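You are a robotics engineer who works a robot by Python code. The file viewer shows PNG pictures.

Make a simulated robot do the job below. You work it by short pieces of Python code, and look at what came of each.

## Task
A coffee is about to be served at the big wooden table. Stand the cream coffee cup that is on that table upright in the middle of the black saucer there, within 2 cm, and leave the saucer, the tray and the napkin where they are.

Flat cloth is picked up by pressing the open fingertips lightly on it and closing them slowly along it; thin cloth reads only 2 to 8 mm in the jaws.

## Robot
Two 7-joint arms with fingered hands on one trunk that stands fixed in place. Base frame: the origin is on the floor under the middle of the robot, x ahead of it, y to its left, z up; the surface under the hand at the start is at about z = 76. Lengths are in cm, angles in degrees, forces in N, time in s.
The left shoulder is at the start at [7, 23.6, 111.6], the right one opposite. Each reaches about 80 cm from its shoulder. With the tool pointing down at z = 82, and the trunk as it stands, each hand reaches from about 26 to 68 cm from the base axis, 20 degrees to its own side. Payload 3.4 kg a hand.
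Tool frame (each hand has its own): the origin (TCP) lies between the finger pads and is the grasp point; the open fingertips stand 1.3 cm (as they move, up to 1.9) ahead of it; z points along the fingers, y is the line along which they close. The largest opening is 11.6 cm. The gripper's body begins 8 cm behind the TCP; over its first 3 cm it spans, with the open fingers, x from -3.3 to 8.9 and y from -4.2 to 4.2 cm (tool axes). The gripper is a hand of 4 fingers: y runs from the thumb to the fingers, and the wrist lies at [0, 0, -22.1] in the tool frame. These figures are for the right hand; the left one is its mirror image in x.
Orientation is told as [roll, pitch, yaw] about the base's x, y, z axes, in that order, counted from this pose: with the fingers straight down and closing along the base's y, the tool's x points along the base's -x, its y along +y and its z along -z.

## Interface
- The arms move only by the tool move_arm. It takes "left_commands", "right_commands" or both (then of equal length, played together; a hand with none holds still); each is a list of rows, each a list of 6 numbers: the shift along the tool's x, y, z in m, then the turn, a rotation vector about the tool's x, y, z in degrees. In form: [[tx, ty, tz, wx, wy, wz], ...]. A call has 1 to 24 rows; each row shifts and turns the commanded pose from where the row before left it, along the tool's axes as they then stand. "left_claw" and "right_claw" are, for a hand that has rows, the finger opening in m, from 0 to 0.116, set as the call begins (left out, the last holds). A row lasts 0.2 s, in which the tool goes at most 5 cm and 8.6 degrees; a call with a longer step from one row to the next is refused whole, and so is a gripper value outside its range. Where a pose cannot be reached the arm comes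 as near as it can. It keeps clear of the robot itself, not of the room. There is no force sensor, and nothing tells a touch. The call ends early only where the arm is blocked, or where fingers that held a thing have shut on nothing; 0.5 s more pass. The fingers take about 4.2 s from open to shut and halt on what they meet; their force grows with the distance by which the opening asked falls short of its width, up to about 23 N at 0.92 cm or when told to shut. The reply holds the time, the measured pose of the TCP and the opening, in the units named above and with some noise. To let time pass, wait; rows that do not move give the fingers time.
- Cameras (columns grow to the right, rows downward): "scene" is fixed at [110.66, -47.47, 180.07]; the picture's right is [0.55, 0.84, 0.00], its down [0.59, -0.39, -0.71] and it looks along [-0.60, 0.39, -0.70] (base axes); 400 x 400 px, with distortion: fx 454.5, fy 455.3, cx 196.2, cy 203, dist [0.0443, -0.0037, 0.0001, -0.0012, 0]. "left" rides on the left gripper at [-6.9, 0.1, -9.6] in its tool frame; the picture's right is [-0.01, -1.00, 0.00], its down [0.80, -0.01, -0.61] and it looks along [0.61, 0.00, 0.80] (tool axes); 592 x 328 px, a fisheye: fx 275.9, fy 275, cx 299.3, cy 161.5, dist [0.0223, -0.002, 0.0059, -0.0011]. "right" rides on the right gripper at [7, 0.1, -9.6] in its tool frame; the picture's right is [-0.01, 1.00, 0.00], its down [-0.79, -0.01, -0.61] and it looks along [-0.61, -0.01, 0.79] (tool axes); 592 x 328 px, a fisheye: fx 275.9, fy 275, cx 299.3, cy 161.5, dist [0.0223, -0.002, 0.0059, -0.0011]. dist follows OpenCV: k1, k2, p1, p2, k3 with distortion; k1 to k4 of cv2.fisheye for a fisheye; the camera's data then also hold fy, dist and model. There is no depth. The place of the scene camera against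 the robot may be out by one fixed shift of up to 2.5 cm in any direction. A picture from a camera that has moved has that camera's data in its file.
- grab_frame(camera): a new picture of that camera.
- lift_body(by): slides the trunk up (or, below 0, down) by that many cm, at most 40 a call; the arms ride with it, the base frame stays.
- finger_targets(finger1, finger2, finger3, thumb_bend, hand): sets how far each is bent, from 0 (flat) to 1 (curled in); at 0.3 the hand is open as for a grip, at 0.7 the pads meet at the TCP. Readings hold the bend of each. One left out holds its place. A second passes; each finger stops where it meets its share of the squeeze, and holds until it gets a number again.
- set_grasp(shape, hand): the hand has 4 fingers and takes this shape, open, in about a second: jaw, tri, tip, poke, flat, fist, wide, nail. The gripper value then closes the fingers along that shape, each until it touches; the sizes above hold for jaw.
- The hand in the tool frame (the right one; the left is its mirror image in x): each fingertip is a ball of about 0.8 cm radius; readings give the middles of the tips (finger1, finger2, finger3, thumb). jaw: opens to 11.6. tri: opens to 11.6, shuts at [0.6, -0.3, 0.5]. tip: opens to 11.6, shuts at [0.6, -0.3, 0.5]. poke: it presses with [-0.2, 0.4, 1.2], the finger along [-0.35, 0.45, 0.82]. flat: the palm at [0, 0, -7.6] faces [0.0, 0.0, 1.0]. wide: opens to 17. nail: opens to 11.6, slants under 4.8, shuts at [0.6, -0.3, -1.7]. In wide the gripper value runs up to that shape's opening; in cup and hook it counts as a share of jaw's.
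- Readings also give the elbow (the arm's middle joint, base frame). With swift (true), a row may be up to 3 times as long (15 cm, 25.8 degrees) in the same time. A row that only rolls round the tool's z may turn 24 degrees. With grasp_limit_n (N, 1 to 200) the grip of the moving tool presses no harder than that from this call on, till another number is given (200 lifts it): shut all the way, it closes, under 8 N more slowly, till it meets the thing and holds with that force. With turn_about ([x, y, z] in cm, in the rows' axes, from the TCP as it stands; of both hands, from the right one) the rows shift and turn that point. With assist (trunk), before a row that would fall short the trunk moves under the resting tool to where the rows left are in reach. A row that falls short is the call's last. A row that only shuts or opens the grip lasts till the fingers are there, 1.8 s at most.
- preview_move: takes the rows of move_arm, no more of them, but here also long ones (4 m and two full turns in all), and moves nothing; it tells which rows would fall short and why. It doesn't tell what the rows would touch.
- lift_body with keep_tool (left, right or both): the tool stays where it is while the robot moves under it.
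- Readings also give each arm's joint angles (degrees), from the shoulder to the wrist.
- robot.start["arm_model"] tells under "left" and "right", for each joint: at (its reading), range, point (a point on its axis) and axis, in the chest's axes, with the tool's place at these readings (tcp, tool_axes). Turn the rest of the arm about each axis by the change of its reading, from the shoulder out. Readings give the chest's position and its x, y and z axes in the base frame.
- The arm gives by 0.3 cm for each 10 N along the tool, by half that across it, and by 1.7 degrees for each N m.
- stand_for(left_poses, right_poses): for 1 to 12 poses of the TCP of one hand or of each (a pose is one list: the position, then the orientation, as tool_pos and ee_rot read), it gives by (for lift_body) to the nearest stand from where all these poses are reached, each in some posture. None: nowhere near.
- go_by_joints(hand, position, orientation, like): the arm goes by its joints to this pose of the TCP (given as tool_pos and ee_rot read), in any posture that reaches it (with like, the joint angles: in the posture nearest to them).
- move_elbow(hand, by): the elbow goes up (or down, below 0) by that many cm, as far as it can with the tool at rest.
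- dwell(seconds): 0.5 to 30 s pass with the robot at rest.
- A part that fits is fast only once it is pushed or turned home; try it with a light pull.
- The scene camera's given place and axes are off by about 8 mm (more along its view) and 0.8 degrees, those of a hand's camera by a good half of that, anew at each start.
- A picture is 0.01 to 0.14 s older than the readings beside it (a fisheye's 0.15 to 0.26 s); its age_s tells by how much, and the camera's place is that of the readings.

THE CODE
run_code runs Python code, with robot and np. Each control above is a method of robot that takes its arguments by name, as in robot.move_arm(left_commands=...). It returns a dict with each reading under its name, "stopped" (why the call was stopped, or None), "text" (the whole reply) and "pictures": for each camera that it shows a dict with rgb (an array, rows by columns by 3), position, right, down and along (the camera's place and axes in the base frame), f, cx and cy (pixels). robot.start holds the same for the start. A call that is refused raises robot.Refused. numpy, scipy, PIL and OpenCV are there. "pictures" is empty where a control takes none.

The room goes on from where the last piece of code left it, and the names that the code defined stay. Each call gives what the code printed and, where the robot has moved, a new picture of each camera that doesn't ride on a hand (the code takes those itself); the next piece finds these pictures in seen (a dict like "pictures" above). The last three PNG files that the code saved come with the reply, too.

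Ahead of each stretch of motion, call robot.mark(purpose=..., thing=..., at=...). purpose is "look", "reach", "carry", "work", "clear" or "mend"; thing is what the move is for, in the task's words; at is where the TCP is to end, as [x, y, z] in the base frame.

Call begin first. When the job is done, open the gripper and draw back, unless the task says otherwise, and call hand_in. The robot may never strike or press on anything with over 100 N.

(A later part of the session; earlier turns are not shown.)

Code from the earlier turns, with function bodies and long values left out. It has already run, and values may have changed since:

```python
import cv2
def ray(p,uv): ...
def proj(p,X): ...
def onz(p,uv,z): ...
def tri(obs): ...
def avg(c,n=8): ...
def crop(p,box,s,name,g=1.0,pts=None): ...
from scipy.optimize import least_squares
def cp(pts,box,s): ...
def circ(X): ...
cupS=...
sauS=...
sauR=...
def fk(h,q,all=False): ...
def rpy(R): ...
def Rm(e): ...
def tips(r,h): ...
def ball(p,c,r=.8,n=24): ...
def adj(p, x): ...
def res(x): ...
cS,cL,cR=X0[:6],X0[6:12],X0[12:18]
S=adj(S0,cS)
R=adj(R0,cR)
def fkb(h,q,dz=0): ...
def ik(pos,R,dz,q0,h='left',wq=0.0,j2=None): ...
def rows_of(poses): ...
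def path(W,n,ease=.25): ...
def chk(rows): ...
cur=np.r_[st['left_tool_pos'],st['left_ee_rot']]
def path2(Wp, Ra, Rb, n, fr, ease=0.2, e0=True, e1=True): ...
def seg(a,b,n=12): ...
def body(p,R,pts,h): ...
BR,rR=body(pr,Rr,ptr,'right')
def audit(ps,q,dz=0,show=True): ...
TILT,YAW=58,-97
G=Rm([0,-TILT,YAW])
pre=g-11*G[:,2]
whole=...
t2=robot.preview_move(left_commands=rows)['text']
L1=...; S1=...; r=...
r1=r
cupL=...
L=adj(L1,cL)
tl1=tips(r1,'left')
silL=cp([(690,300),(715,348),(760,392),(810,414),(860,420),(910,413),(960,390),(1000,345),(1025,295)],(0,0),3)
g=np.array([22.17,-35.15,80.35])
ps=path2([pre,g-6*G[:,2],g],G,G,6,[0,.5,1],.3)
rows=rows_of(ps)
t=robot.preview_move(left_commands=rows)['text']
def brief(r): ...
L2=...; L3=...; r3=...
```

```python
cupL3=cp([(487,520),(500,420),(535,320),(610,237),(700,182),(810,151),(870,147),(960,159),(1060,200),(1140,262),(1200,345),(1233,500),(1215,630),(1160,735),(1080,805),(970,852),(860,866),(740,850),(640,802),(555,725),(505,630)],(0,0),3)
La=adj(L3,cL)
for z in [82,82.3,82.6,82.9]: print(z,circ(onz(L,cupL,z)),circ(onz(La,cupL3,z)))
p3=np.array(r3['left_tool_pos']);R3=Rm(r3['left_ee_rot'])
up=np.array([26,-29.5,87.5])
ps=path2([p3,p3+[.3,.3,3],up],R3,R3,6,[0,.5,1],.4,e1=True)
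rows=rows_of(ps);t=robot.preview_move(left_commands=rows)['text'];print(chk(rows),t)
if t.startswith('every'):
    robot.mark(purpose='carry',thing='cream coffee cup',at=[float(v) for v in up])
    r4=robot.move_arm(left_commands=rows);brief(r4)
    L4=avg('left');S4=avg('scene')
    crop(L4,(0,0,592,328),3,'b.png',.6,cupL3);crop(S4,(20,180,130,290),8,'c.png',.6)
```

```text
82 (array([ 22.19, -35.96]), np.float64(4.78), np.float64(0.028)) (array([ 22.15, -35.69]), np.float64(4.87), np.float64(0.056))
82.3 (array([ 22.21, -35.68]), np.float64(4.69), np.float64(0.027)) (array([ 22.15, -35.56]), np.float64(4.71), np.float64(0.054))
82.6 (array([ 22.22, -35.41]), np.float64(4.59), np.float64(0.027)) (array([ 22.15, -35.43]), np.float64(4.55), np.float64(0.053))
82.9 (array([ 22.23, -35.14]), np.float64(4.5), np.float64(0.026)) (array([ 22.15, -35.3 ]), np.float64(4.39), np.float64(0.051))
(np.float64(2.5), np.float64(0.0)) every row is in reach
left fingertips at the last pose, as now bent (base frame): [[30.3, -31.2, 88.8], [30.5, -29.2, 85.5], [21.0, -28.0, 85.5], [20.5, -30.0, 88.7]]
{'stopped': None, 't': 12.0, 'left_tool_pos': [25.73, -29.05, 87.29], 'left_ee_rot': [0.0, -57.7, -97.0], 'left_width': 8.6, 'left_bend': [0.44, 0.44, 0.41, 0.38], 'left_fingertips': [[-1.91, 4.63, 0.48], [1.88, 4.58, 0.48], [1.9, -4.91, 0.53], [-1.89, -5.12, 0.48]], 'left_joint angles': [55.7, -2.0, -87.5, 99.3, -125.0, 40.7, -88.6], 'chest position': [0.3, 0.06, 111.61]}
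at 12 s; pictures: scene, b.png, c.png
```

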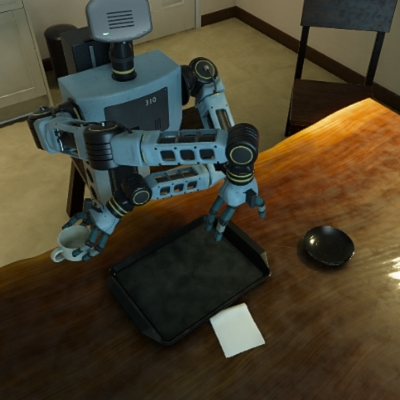

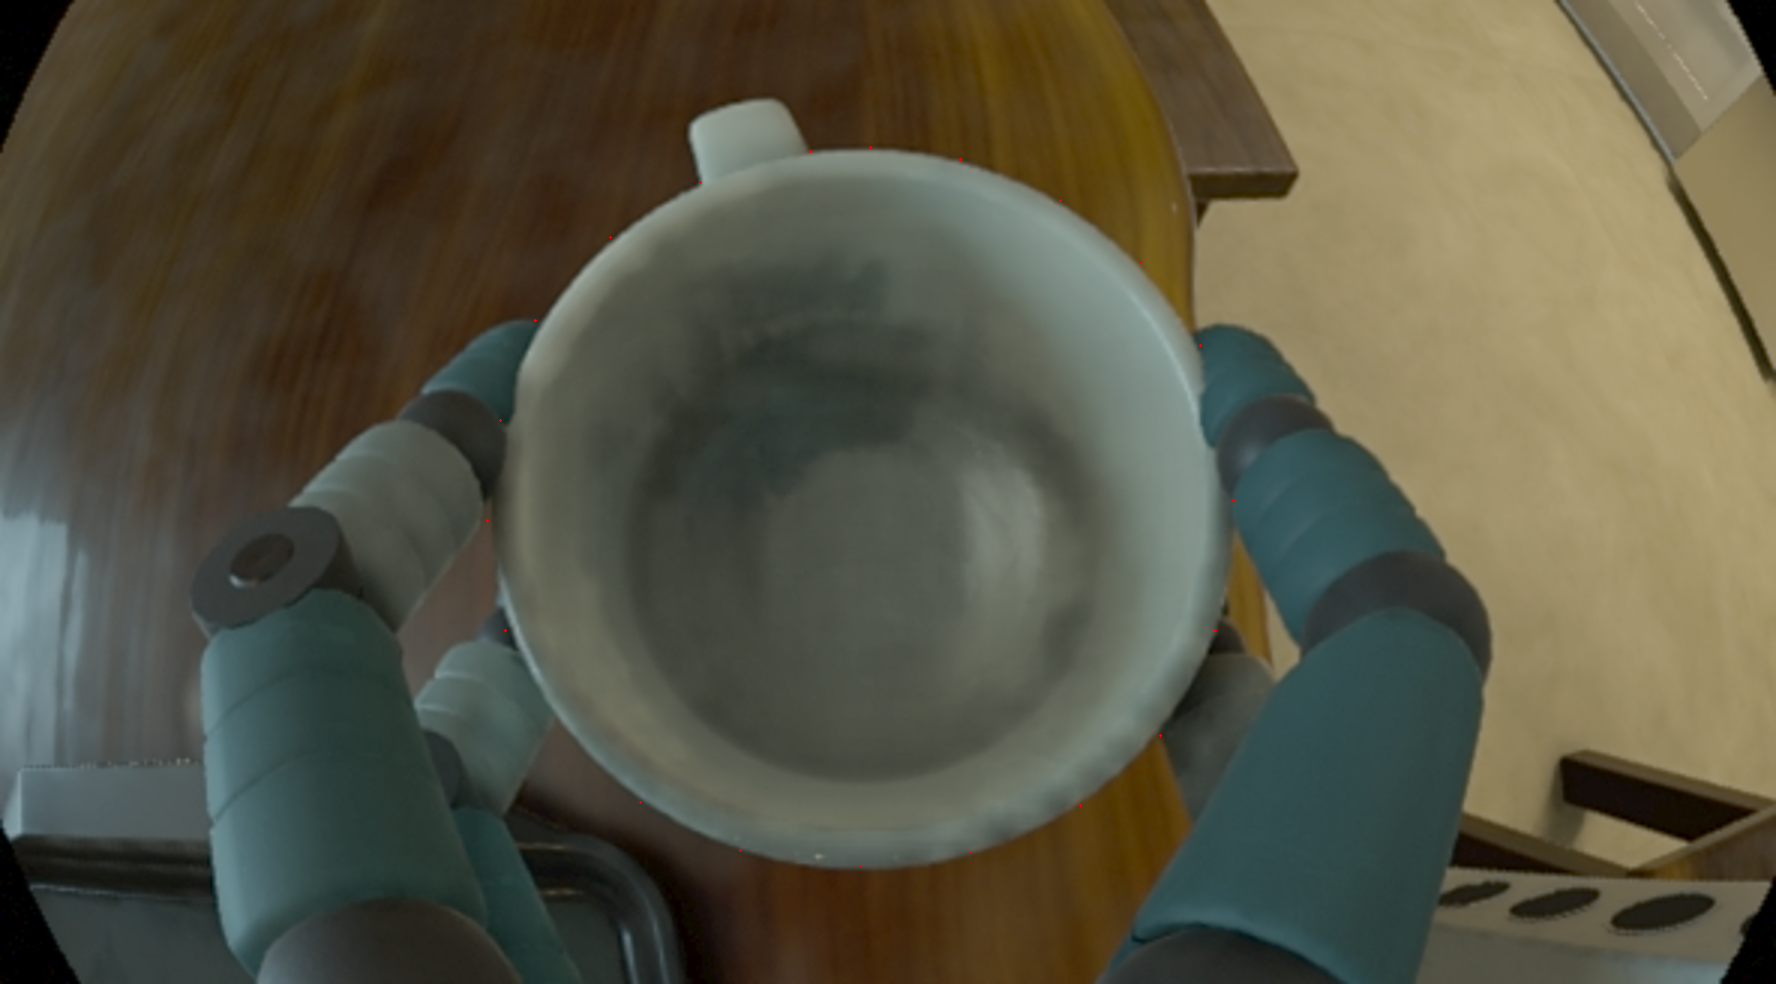

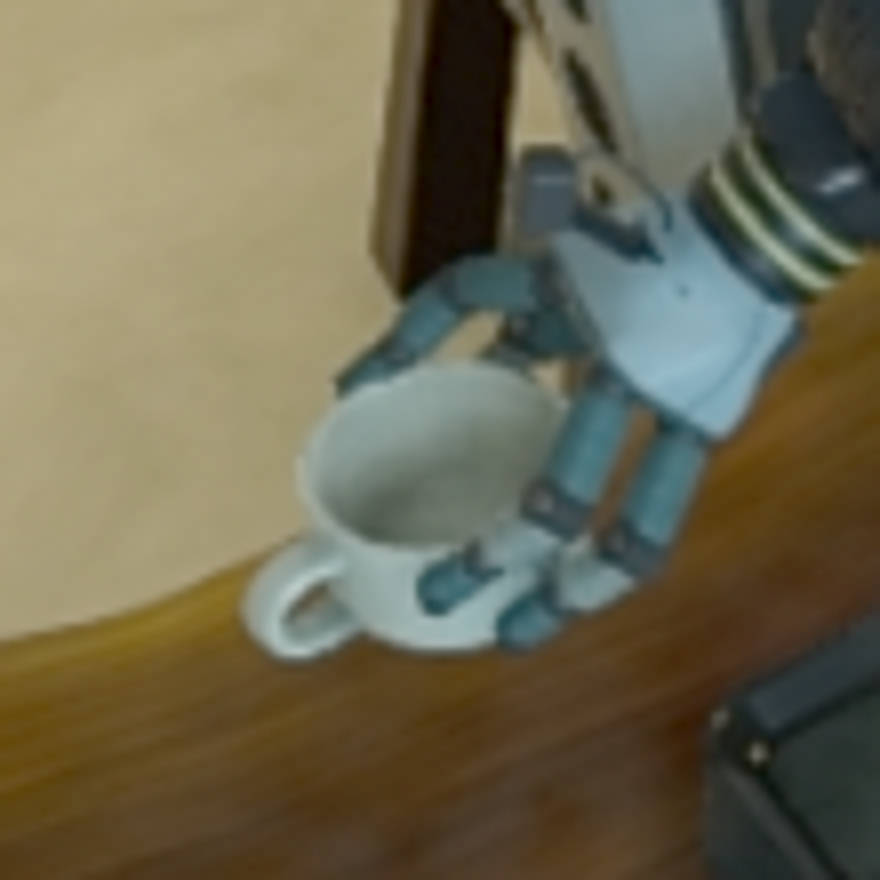

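```python
wellR=cp([(520,313),(565,370),(572,450),(548,530),(490,590),(430,610),(375,570),(350,490),(375,400),(440,330)],(440,25),8)
for z in [76.3,76.6,76.9,77.2]:print('well',z,circ(onz(R,wellR,z)))
for z in [78,78.3,78.6]:print('rim',z,circ(onz(R,sauR,z)),circ(onz(S,sauS,z)))
c4=np.r_[r4['left_tool_pos'],r4['left_ee_rot']]
ov=np.array([59.7,34.5,84.3])
W=[c4,[38,-7,87.2,0,-57,-76],[50,17,86.5,0,-56,-53],[*ov,0,-55.5,-38]]
ps=path(W,24,.2);rows=rows_of(ps);t=robot.preview_move(left_commands=rows)['text'];print(chk(rows),t)
q=np.array(r4['left_joint angles'],float);gaps=[];zs=[]
for p_,Rk in ps:
    q,e=ik(p_,Rk,0,q,wq=.003);pts=fkb('left',q)[2];B,rb=body(p_,Rk,pts,'left')
    gaps.append((np.linalg.norm(B[:,None]-BR[None],axis=2)-rb[:,None]-rR[None]).min());zs.append(pts[3][2])
print('gap',min(gaps),'elbow z',min(zs))
if t.startswith('every') and min(gaps)>4 and min(zs)>85:
    robot.mark(purpose='carry',thing='cream coffee cup',at=[float(v) for v in ov])
    r5=robot.move_arm(left_commands=rows);brief(r5);print(r5['left_elbow'])
    L5=avg('left',3);S5=avg('scene',4);R5=avg('right',4)
    crop(L5,(0,0,592,328),3,'a.png',.6,cupL3);crop(S5,(280,180,380,280),10,'b.png',.6);crop(R5,(440,15,580,145),8,'c.png',.6)
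```

```text
well 76.3 (array([59.74, 34.54]), np.float64(3.16), np.float64(0.154))
well 76.6 (array([59.64, 34.28]), np.float64(3.13), np.float64(0.153))
well 76.9 (array([59.54, 34.02]), np.float64(3.11), np.float64(0.152))
well 77.2 (array([59.44, 33.76]), np.float64(3.08), np.float64(0.15))
rim 78 (array([59.74, 34.69]), np.float64(7.51), np.float64(0.076)) (array([59.73, 34.67]), np.float64(7.52), np.float64(0.122))
rim 78.3 (array([59.64, 34.42]), np.float64(7.45), np.float64(0.075)) (array([59.87, 34.44]), np.float64(7.5), np.float64(0.122))
rim 78.6 (array([59.54, 34.14]), np.float64(7.38), np.float64(0.075)) (array([60.02, 34.21]), np.float64(7.48), np.float64(0.121))
(np.float64(3.52), np.float64(3.09)) every row is in reach
left fingertips at the last pose, as now bent (base frame): [[63.8, 37.0, 85.5], [62.1, 38.4, 82.4], [56.2, 30.8, 82.4], [57.8, 29.3, 85.5]]
gap 7.620410645106315 elbow z 96.04172818555179
{'stopped': None, 't': 17.9, 'left_tool_pos': [59.74, 34.33, 84.23], 'left_ee_rot': [-0.2, -55.7, -38.0], 'left_width': 8.6, 'left_bend': [0.44, 0.44, 0.41, 0.38], 'left_fingertips': [[-1.91, 4.63, 0.48], [1.88, 4.58, 0.48], [1.9, -4.91, 0.53], [-1.79, -5.16, 0.46]], 'left_joint angles': [49.0, 72.0, -64.9, 85.6, -55.3, 30.0, -146.9], 'chest position': [0.48, 0.23, 111.65]}
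[15.9, 48.57, 105.11]
at 18 s; pictures: scene, a.png, b.png, c.png
```

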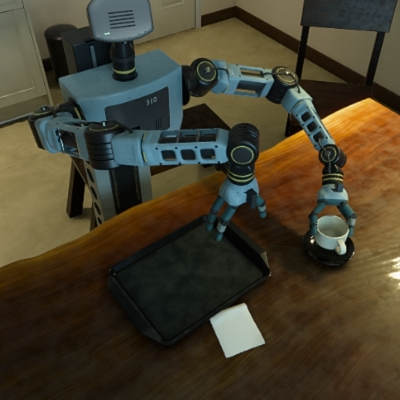

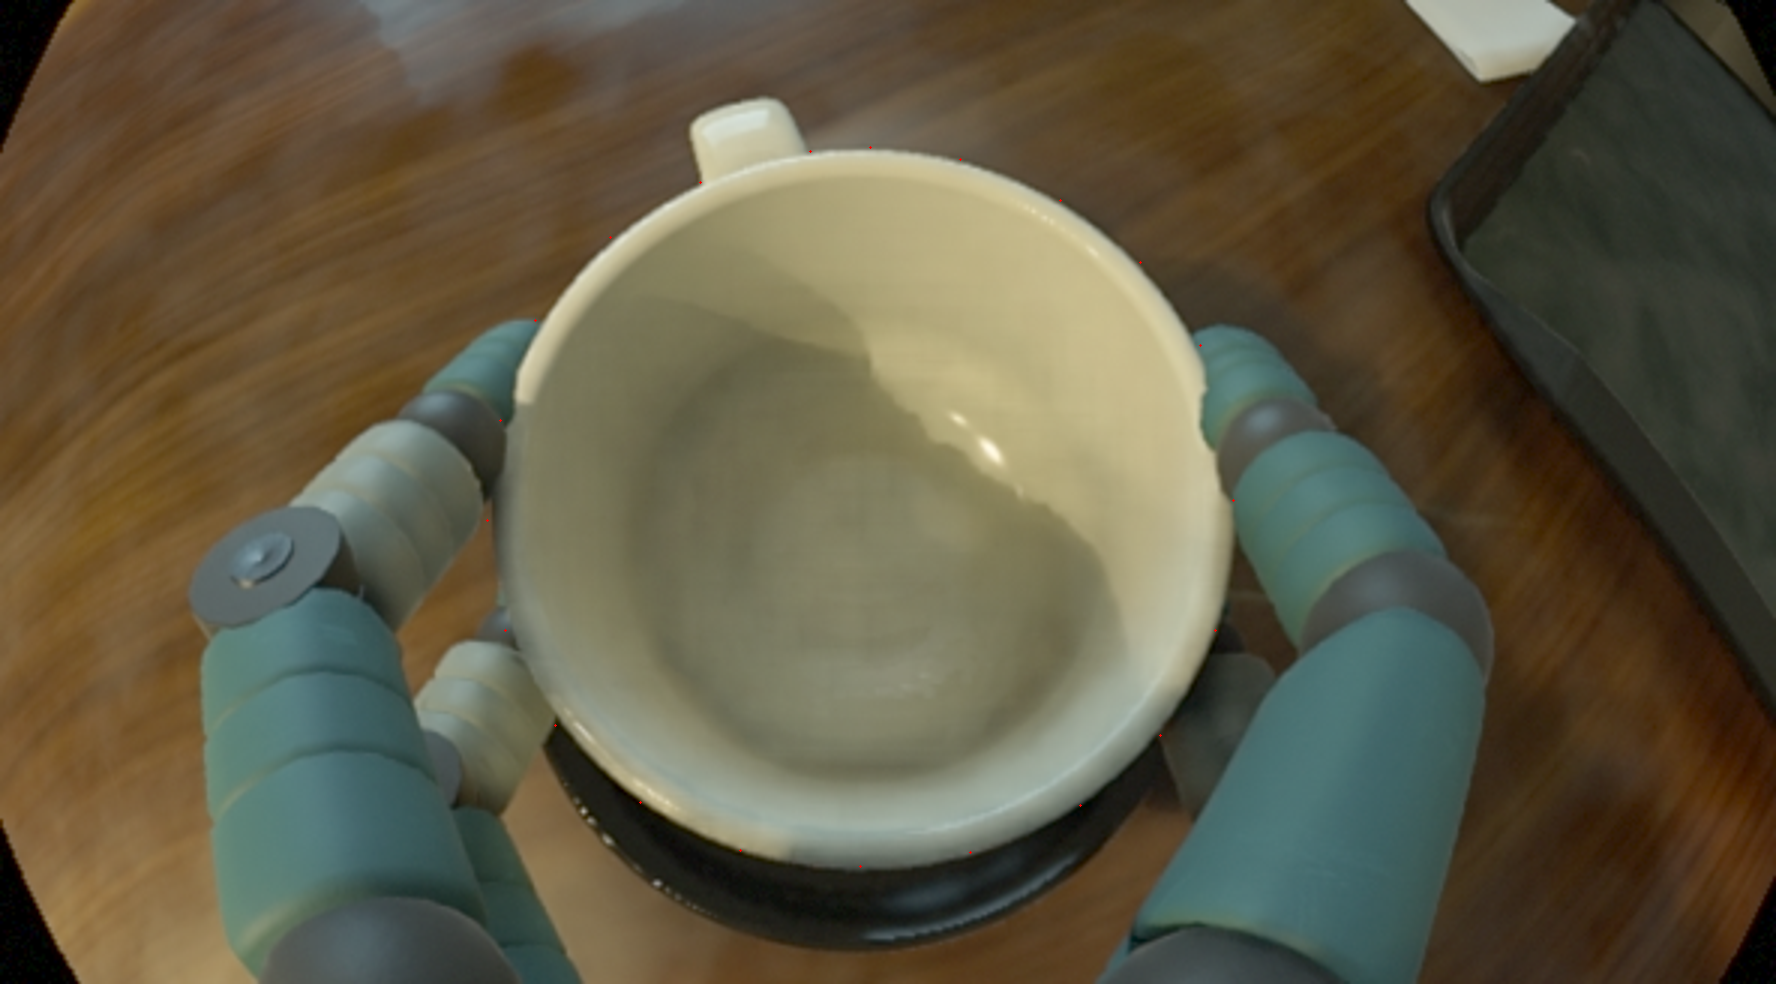

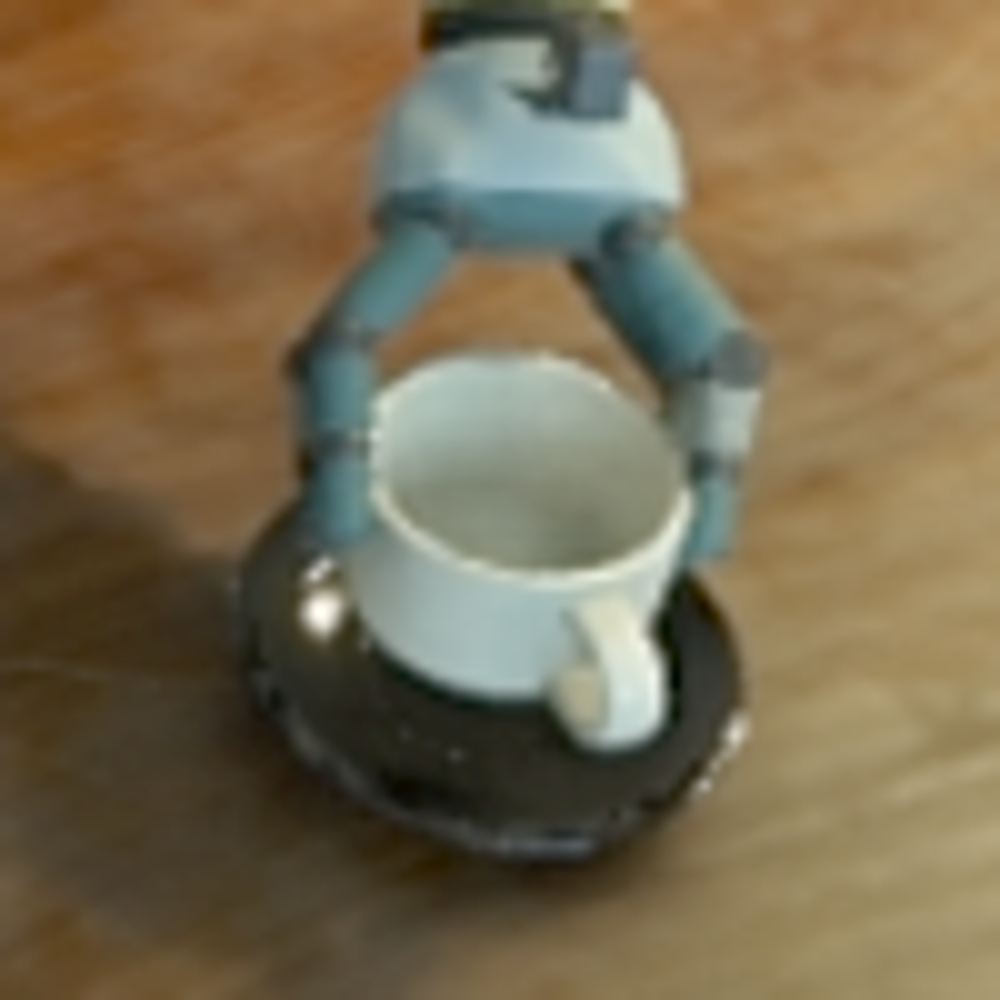

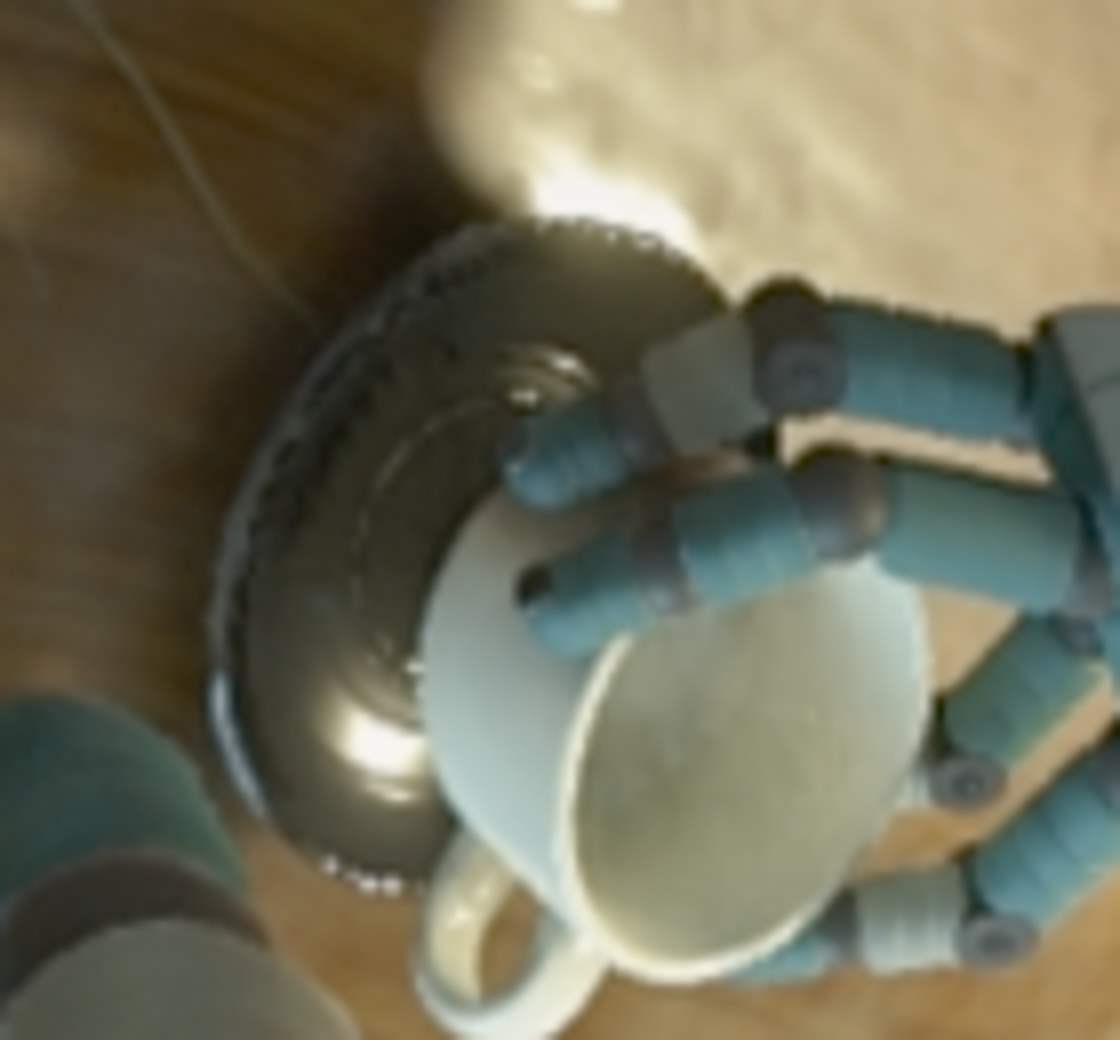

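```python
cupS5=cp([(368,440),(385,392),(435,360),(500,348),(570,358),(630,390),(678,445),(693,500),(670,545),(625,575),(560,587),(490,577),(425,542),(382,495)],(280,180),10)
cupR5=cp([(615,638),(578,705),(557,790),(560,870),(590,945),(640,978),(700,982),(770,952),(835,893),(890,815),(925,720),(925,630),(895,575)],(440,15),8)
cupL5=cp([(495,520),(505,420),(540,320),(612,240),(700,186),(810,155),(870,150),(960,162),(1060,203),(1138,265),(1195,345),(1234,510),(1215,630),(1160,735),(1080,805),(970,854),(860,869),(740,852),(640,802),(557,722),(510,630)],(0,0),3)
sauL5=cp([(545,752),(580,815),(650,885),(740,930),(860,951),(960,935),(1050,890),(1120,828),(1160,765)],(0,0),3)
Rb=adj(R5,cR);Lb=adj(L5,cL)
for z in [86,86.3,86.6,86.9]: print(z,circ(onz(S,cupS5,z)),circ(onz(Rb,cupR5,z)),circ(onz(Lb,cupL5,z)))
for z in [77.7,78,78.3,78.6]: print(z,circ(onz(S,sauS,z)),circ(onz(Rb,sauR,z)),circ(onz(Lb,sauL5,z)))
def fit3(obs,x0,tilt=True):
    def f(x):
        n=np.array([x[4],x[5],1.]);n/=np.linalg.norm(n);o=[]
        for p,u,s in obs:
            d=ray(p,u);t=((x[:3]-p['position'])@n)/(d@n);X=p['position']+d*t[:,None]
            o.append((np.linalg.norm(X-x[:3],axis=1)-x[3])/s)
        o.append(x[4:]*(1 if tilt else 1e3))
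        return np.concatenate(o)
    s=least_squares(f,np.r_[x0,0,0]);return s.x[:4],np.degrees(s.x[4:]),round(s.cost,1)
print('cup',fit3([(S,cupS5,.12),(Rb,cupR5,.08),(Lb,cupL5,.06)],[59.5,34.5,86.4,4.6]))
print('cup SR',fit3([(S,cupS5,.12),(Rb,cupR5,.08)],[59.5,34.5,86.4,4.6]))
print('cup at pick',fit3([(L,cupL,.06),(La,cupL3,.06)],[22,-35.4,82.6,4.6]))
print('saucer',fit3([(S,sauS,.15),(Rb,sauR,.1),(Lb,sauL5,.06)],[59.5,34.5,78,7.5],False))
print('saucer SR',fit3([(S,sauS,.15),(Rb,sauR,.1)],[59.5,34.5,78,7.5],False))
# table height from the hand camera on the way in
def feats(a,b):
    sift=cv2.SIFT_create(contrastThreshold=.01);cl=cv2.createCLAHE(3,(6,4))
    ka,da=sift.detectAndCompute(cl.apply(a['rgb'][...,0].copy()),None);kb,db=sift.detectAndCompute(cl.apply(b['rgb'][...,0].copy()),None)
    out=[]
    for m,n in cv2.BFMatcher().knnMatch(da,db,k=2):
        if m.distance<.75*n.distance:
            X,e=tri([(a,ka[m.queryIdx].pt),(b,kb[m.trainIdx].pt)])
            if e[0]<.12 and 73<X[2]<78:out.append(X[2])
    return np.sort(out)
print(feats(L,adj(L2,cL)),feats(adj(L4,cL),La))
```

```text
86 (array([59.49, 34.35]), np.float64(4.54), np.float64(0.061)) (array([59.62, 34.04]), np.float64(4.56), np.float64(0.112)) (array([59.89, 34.2 ]), np.float64(4.79), np.float64(0.051))
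86.3 (array([59.65, 34.1 ]), np.float64(4.53), np.float64(0.061)) (array([59.48, 33.69]), np.float64(4.51), np.float64(0.111)) (array([59.79, 34.26]), np.float64(4.63), np.float64(0.049))
86.6 (array([59.81, 33.85]), np.float64(4.51), np.float64(0.061)) (array([59.35, 33.34]), np.float64(4.46), np.float64(0.109)) (array([59.69, 34.31]), np.float64(4.48), np.float64(0.048))
86.9 (array([59.97, 33.6 ]), np.float64(4.5), np.float64(0.061)) (array([59.22, 32.99]), np.float64(4.41), np.float64(0.108)) (array([59.6 , 34.37]), np.float64(4.33), np.float64(0.046))
77.7 (array([59.58, 34.91]), np.float64(7.55), np.float64(0.122)) (array([59.79, 34.76]), np.float64(7.54), np.float64(0.076)) (array([60.15, 34.58]), np.float64(7.75), np.float64(0.018))
78 (array([59.73, 34.67]), np.float64(7.52), np.float64(0.122)) (array([59.68, 34.49]), np.float64(7.48), np.float64(0.076)) (array([60.1 , 34.61]), np.float64(7.61), np.float64(0.018))
78.3 (array([59.87, 34.44]), np.float64(7.5), np.float64(0.122)) (array([59.58, 34.21]), np.float64(7.42), np.float64(0.075)) (array([60.04, 34.63]), np.float64(7.48), np.float64(0.018))
78.6 (array([60.02, 34.21]), np.float64(7.48), np.float64(0.121)) (array([59.48, 33.94]), np.float64(7.35), np.float64(0.074)) (array([59.99, 34.66]), np.float64(7.35), np.float64(0.017))
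cup (array([59.64, 34.22, 85.97,  4.7 ]), array([-3.95,  1.29]), np.float64(103.7))
cup SR (array([59.57, 34.11, 86.  ,  4.48]), array([-0.92, -1.57]), np.float64(27.9))
cup at pick (array([ 22.19, -35.4 ,  82.57,   4.55]), array([0.28, 1.08]), np.float64(10.6))
saucer (array([59.82, 34.72, 77.8 ,  7.49]), array([ 0.01, -0.02]), np.float64(36.8))
saucer SR (array([59.7 , 34.63, 77.91,  7.51]), array([ 0.02, -0.  ]), np.float64(15.0))
[74.95 75.   75.17 75.34 75.35 75.47 75.57 75.65 75.69 75.73 75.73 75.77
 75.79 75.85 75.88 75.98 75.99 76.04 76.38 77.34] [75.58 75.74 75.74 75.76 75.83 75.87 75.89 75.99 76.25 77.15]
at 18 s; pictures: none, as the robot has not moved
```

```python
c5=np.r_[r5['left_tool_pos'],r5['left_ee_rot']]
dn=c5[:3]+[.12,.42,-3.35]
ps=[(c5[:3]+np.array([.12,.42,0])*a+[0,0,-3.35*b],Rm(c5[3:]+np.array([0,.6,0])*a)) for a,b in [(0,0),(.4,.22),(.85,.52),(1,.76),(1,.91),(1,1)]]
robot.mark(purpose='carry',thing='cream coffee cup',at=[float(v) for v in dn])
r6=robot.move_arm(left_commands=rows_of(ps));brief(r6)
L6=avg('left',3);S6=avg('scene',4);R6=avg('right',4)
crop(L6,(0,0,592,328),3,'a.png',.6,cupL5);crop(S6,(280,180,380,280),10,'b.png',.6,sauS);crop(R6,(440,15,580,145),8,'c.png',.6,sauR)
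```

```text
{'stopped': None, 't': 19.2, 'left_tool_pos': [59.82, 34.76, 81.13], 'left_ee_rot': [-0.3, -55.4, -37.9], 'left_width': 8.6, 'left_bend': [0.44, 0.44, 0.41, 0.38], 'left_fingertips': [[-1.91, 4.63, 0.48], [1.88, 4.58, 0.48], [1.9, -4.91, 0.53], [-2.01, -5.18, 0.44]], 'left_joint angles': [45.3, 68.6, -63.4, 80.5, -52.2, 30.0, -153.1], 'chest position': [0.28, 0.21, 111.61]}
at 19 s; pictures: scene, a.png, b.png, c.png
```

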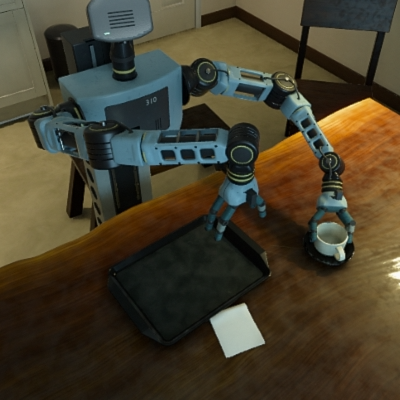

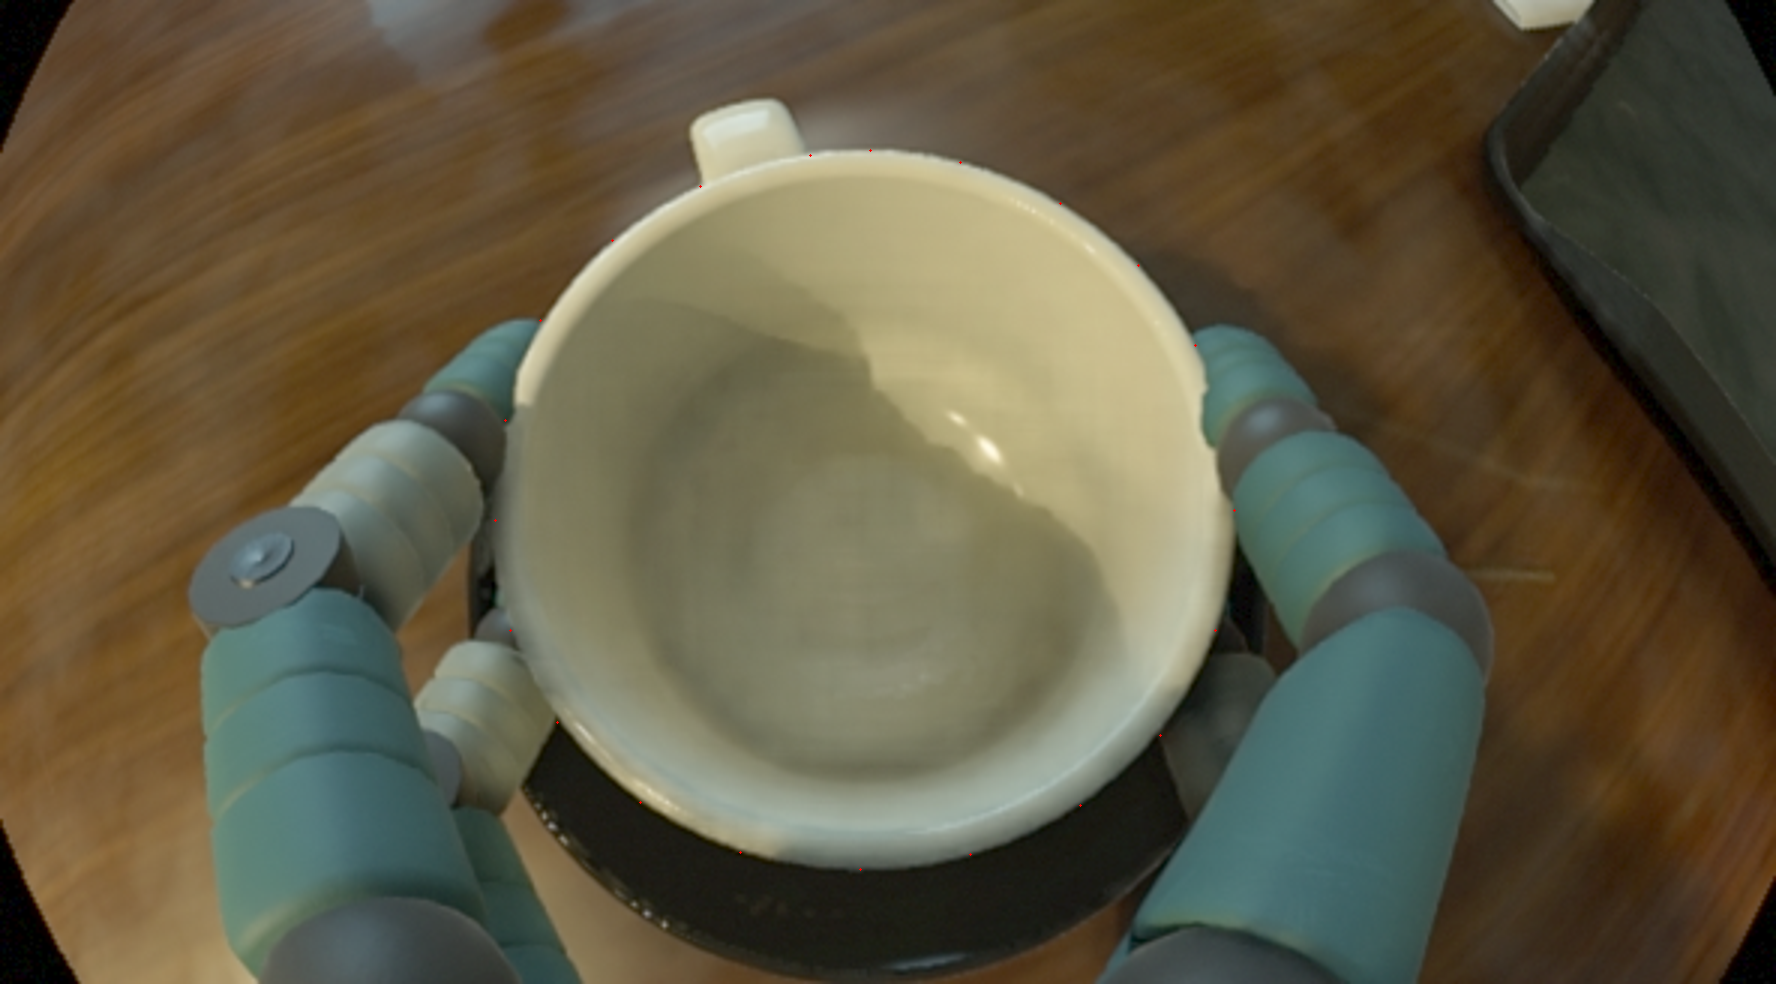

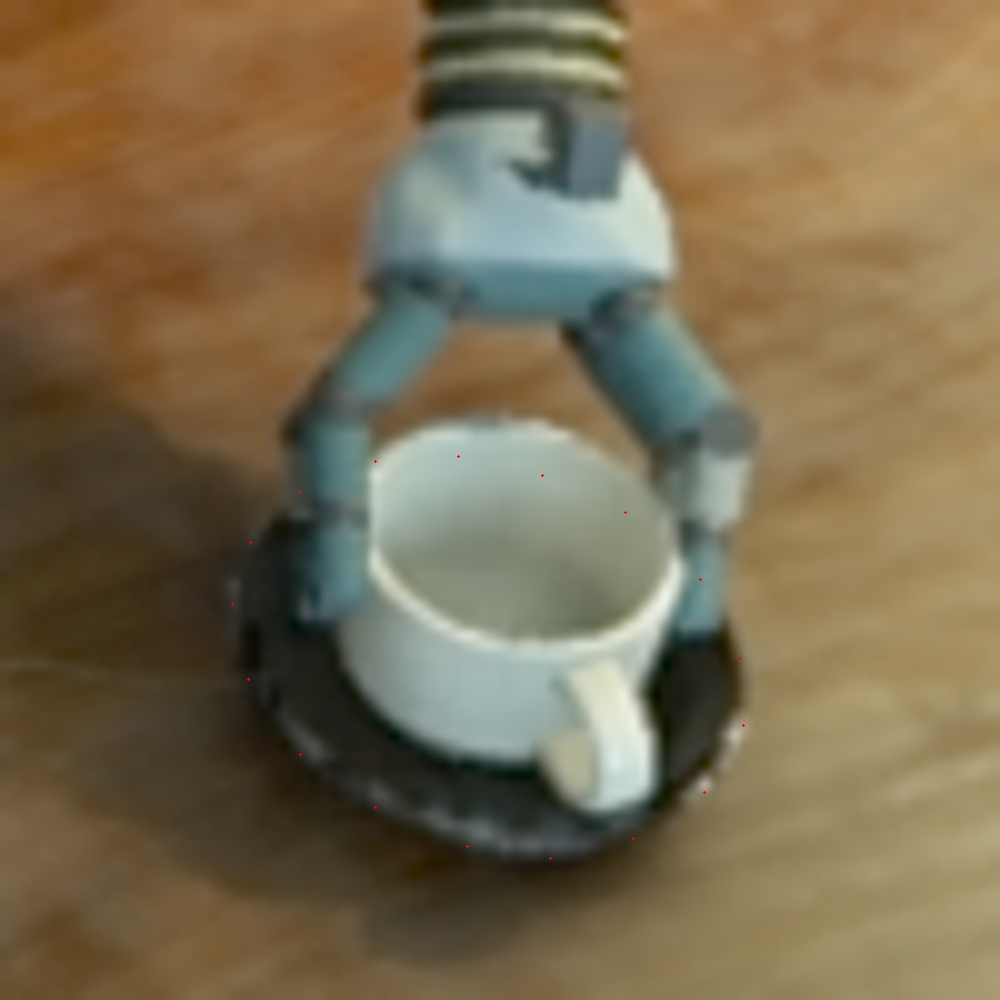

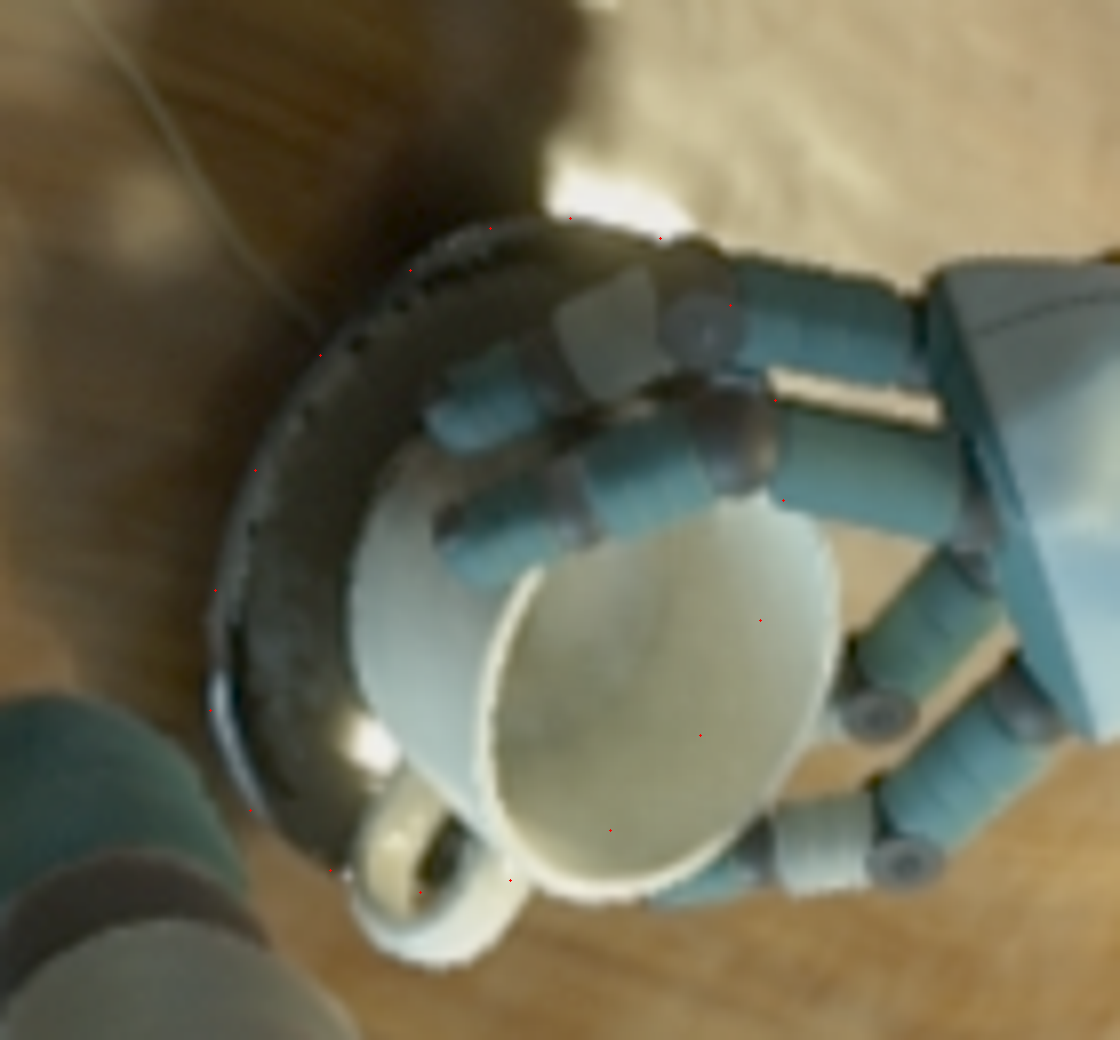

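```python
def shift(a,b,box):
    f=lambda p:cv2.GaussianBlur(p['rgb'][box[1]:box[3],box[0]:box[2],2].astype(np.float32),(0,0),1)
    w=np.eye(2,3,dtype=np.float32);_,w=cv2.findTransformECC(f(a),f(b),w,cv2.MOTION_TRANSLATION);return w[:,2]
for nm,b in [('handle',(222,26,275,48)),('far rim',(280,42,370,90)),('near rim',(250,272,340,298)),('knuckle',(60,165,120,210))]:
    print(nm,'lift',shift(L3,L4,b) if nm!='near rim' else '','down',shift(L5,L6,b))
cupR6=cp([(535,570),(498,635),(477,720),(482,800),(510,865),(555,897),(615,902),(685,872),(750,815),(803,740),(836,650),(836,565),(805,505)],(440,15),8)
cupS6=cp([(362,515),(378,462),(430,428),(492,417),(560,427),(620,460),(668,515),(684,570),(662,615),(617,643),(555,655),(485,645),(420,610),(378,565)],(280,180),10)
print(fit3([(S,cupS6,.12),(adj(R6,cR),cupR6,.08)],[59.5,34.5,83,4.6]))
print(fit3([(S,sauS,.15),(adj(R6,cR),sauR,.1)],[59.5,34.5,78,7.5],False))
print(fkb('left',r5['left_joint angles'])[0],fkb('left',r6['left_joint angles'])[0])
```

```text
handle lift [-1.7  -2.81] down [0.04 0.2 ]
far rim lift [-1.16  0.4 ] down [ 0.05 -0.05]
near rim lift  down [0.02 0.06]
knuckle lift [ 1.44 -0.84] down [0.13 0.14]
(array([59.75, 34.57, 83.1 ,  4.56]), array([-0.08,  0.  ]), np.float64(6.6))
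(array([59.77, 34.61, 78.09,  7.52]), array([ 0.02, -0.01]), np.float64(11.1))
[59.63 34.1  84.46] [59.83 34.58 81.32]
at 19 s; pictures: none, as the robot has not moved
```

```python
p6=np.array(r6['left_tool_pos']);R6t=Rm(r6['left_ee_rot'])
robot.mark(purpose='carry',thing='cream coffee cup',at=[float(v) for v in p6+[0,0,-.25]])
r7=robot.move_arm(left_commands=rows_of([(p6,R6t),(p6+[0,0,-.25],R6t)]));brief(r7)
p7=np.array(r7['left_tool_pos']);z7=R6t[:,2]
out=p7-13*z7+[0,0,4]
ps=path2([p7,p7-5*z7+[0,0,1.2],out],R6t,R6t,7,[0,.5,1],.35);rows=rows_of(ps)
t=robot.preview_move(left_commands=rows)['text'];print(chk(rows),t)
robot.mark(purpose='clear',thing='cream coffee cup',at=[float(v) for v in out])
r8=robot.move_arm(left_commands=[[0]*6],left_claw=0.11);brief(r8)
L8=avg('left',2);crop(L8,(0,0,592,328),2,'d.png',.6,cupL5)
if r8['left_width']>10.6 and t.startswith('every'):
    r9=robot.move_arm(left_commands=rows);brief(r9)
    L9=avg('left',4);S9=avg('scene',6);R9=avg('right',4)
    crop(L9,(0,0,592,328),3,'a.png',.6);crop(S9,(280,180,380,280),10,'b.png',.6,np.vstack([sauS,cupS6]));crop(R9,(440,15,580,145),8,'c.png',.6,np.vstack([sauR,cupR6]))
```

```text
{'stopped': None, 't': 19.7, 'left_tool_pos': [59.82, 34.77, 81.09], 'left_ee_rot': [-0.5, -55.3, -37.7], 'left_width': 8.59, 'left_bend': [0.44, 0.44, 0.41, 0.39], 'left_fingertips': [[-1.91, 4.63, 0.48], [1.88, 4.58, 0.48], [1.9, -4.91, 0.53], [-2.01, -5.18, 0.44]], 'left_joint angles': [45.2, 68.5, -63.3, 80.3, -52.0, 30.0, -153.3], 'chest position': [0.23, 0.17, 111.61]}
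(np.float64(2.88), np.float64(0.0)) every row is in reach
left fingertips at the last pose, as now bent (base frame): [[55.5, 44.0, 93.3], [53.8, 45.3, 90.2], [47.9, 37.8, 90.2], [49.5, 36.3, 93.4]]
{'stopped': None, 't': 21.1, 'left_tool_pos': [59.89, 34.74, 80.76], 'left_ee_rot': [-0.3, -55.2, -38.0], 'left_width': 10.95, 'left_bend': [0.32, 0.34, 0.33, 0.33], 'left_fingertips': [[-1.94, 6.3, 0.52], [1.9, 6.1, 0.63], [1.9, -6.19, 0.52], [-1.9, -6.26, 0.57]], 'left_joint angles': [44.8, 68.3, -63.3, 80.2, -51.9, 29.8, -153.8], 'chest position': [0.28, 0.22, 111.6]}
{'stopped': None, 't': 23.1, 'left_tool_pos': [51.39, 41.2, 91.86], 'left_ee_rot': [-0.4, -55.2, -38.0], 'left_width': 10.97, 'left_bend': [0.32, 0.32, 0.32, 0.33], 'left_fingertips': [[-1.94, 6.3, 0.52], [1.92, 6.26, 0.33], [1.91, -6.25, 0.39], [-1.89, -6.32, 0.38]], 'left_joint angles': [41.8, 96.6, -57.8, 98.6, -34.6, 36.2, -158.4], 'chest position': [0.33, 0.28, 111.57]}
at 23 s; pictures: scene, a.png, b.png, c.png
```

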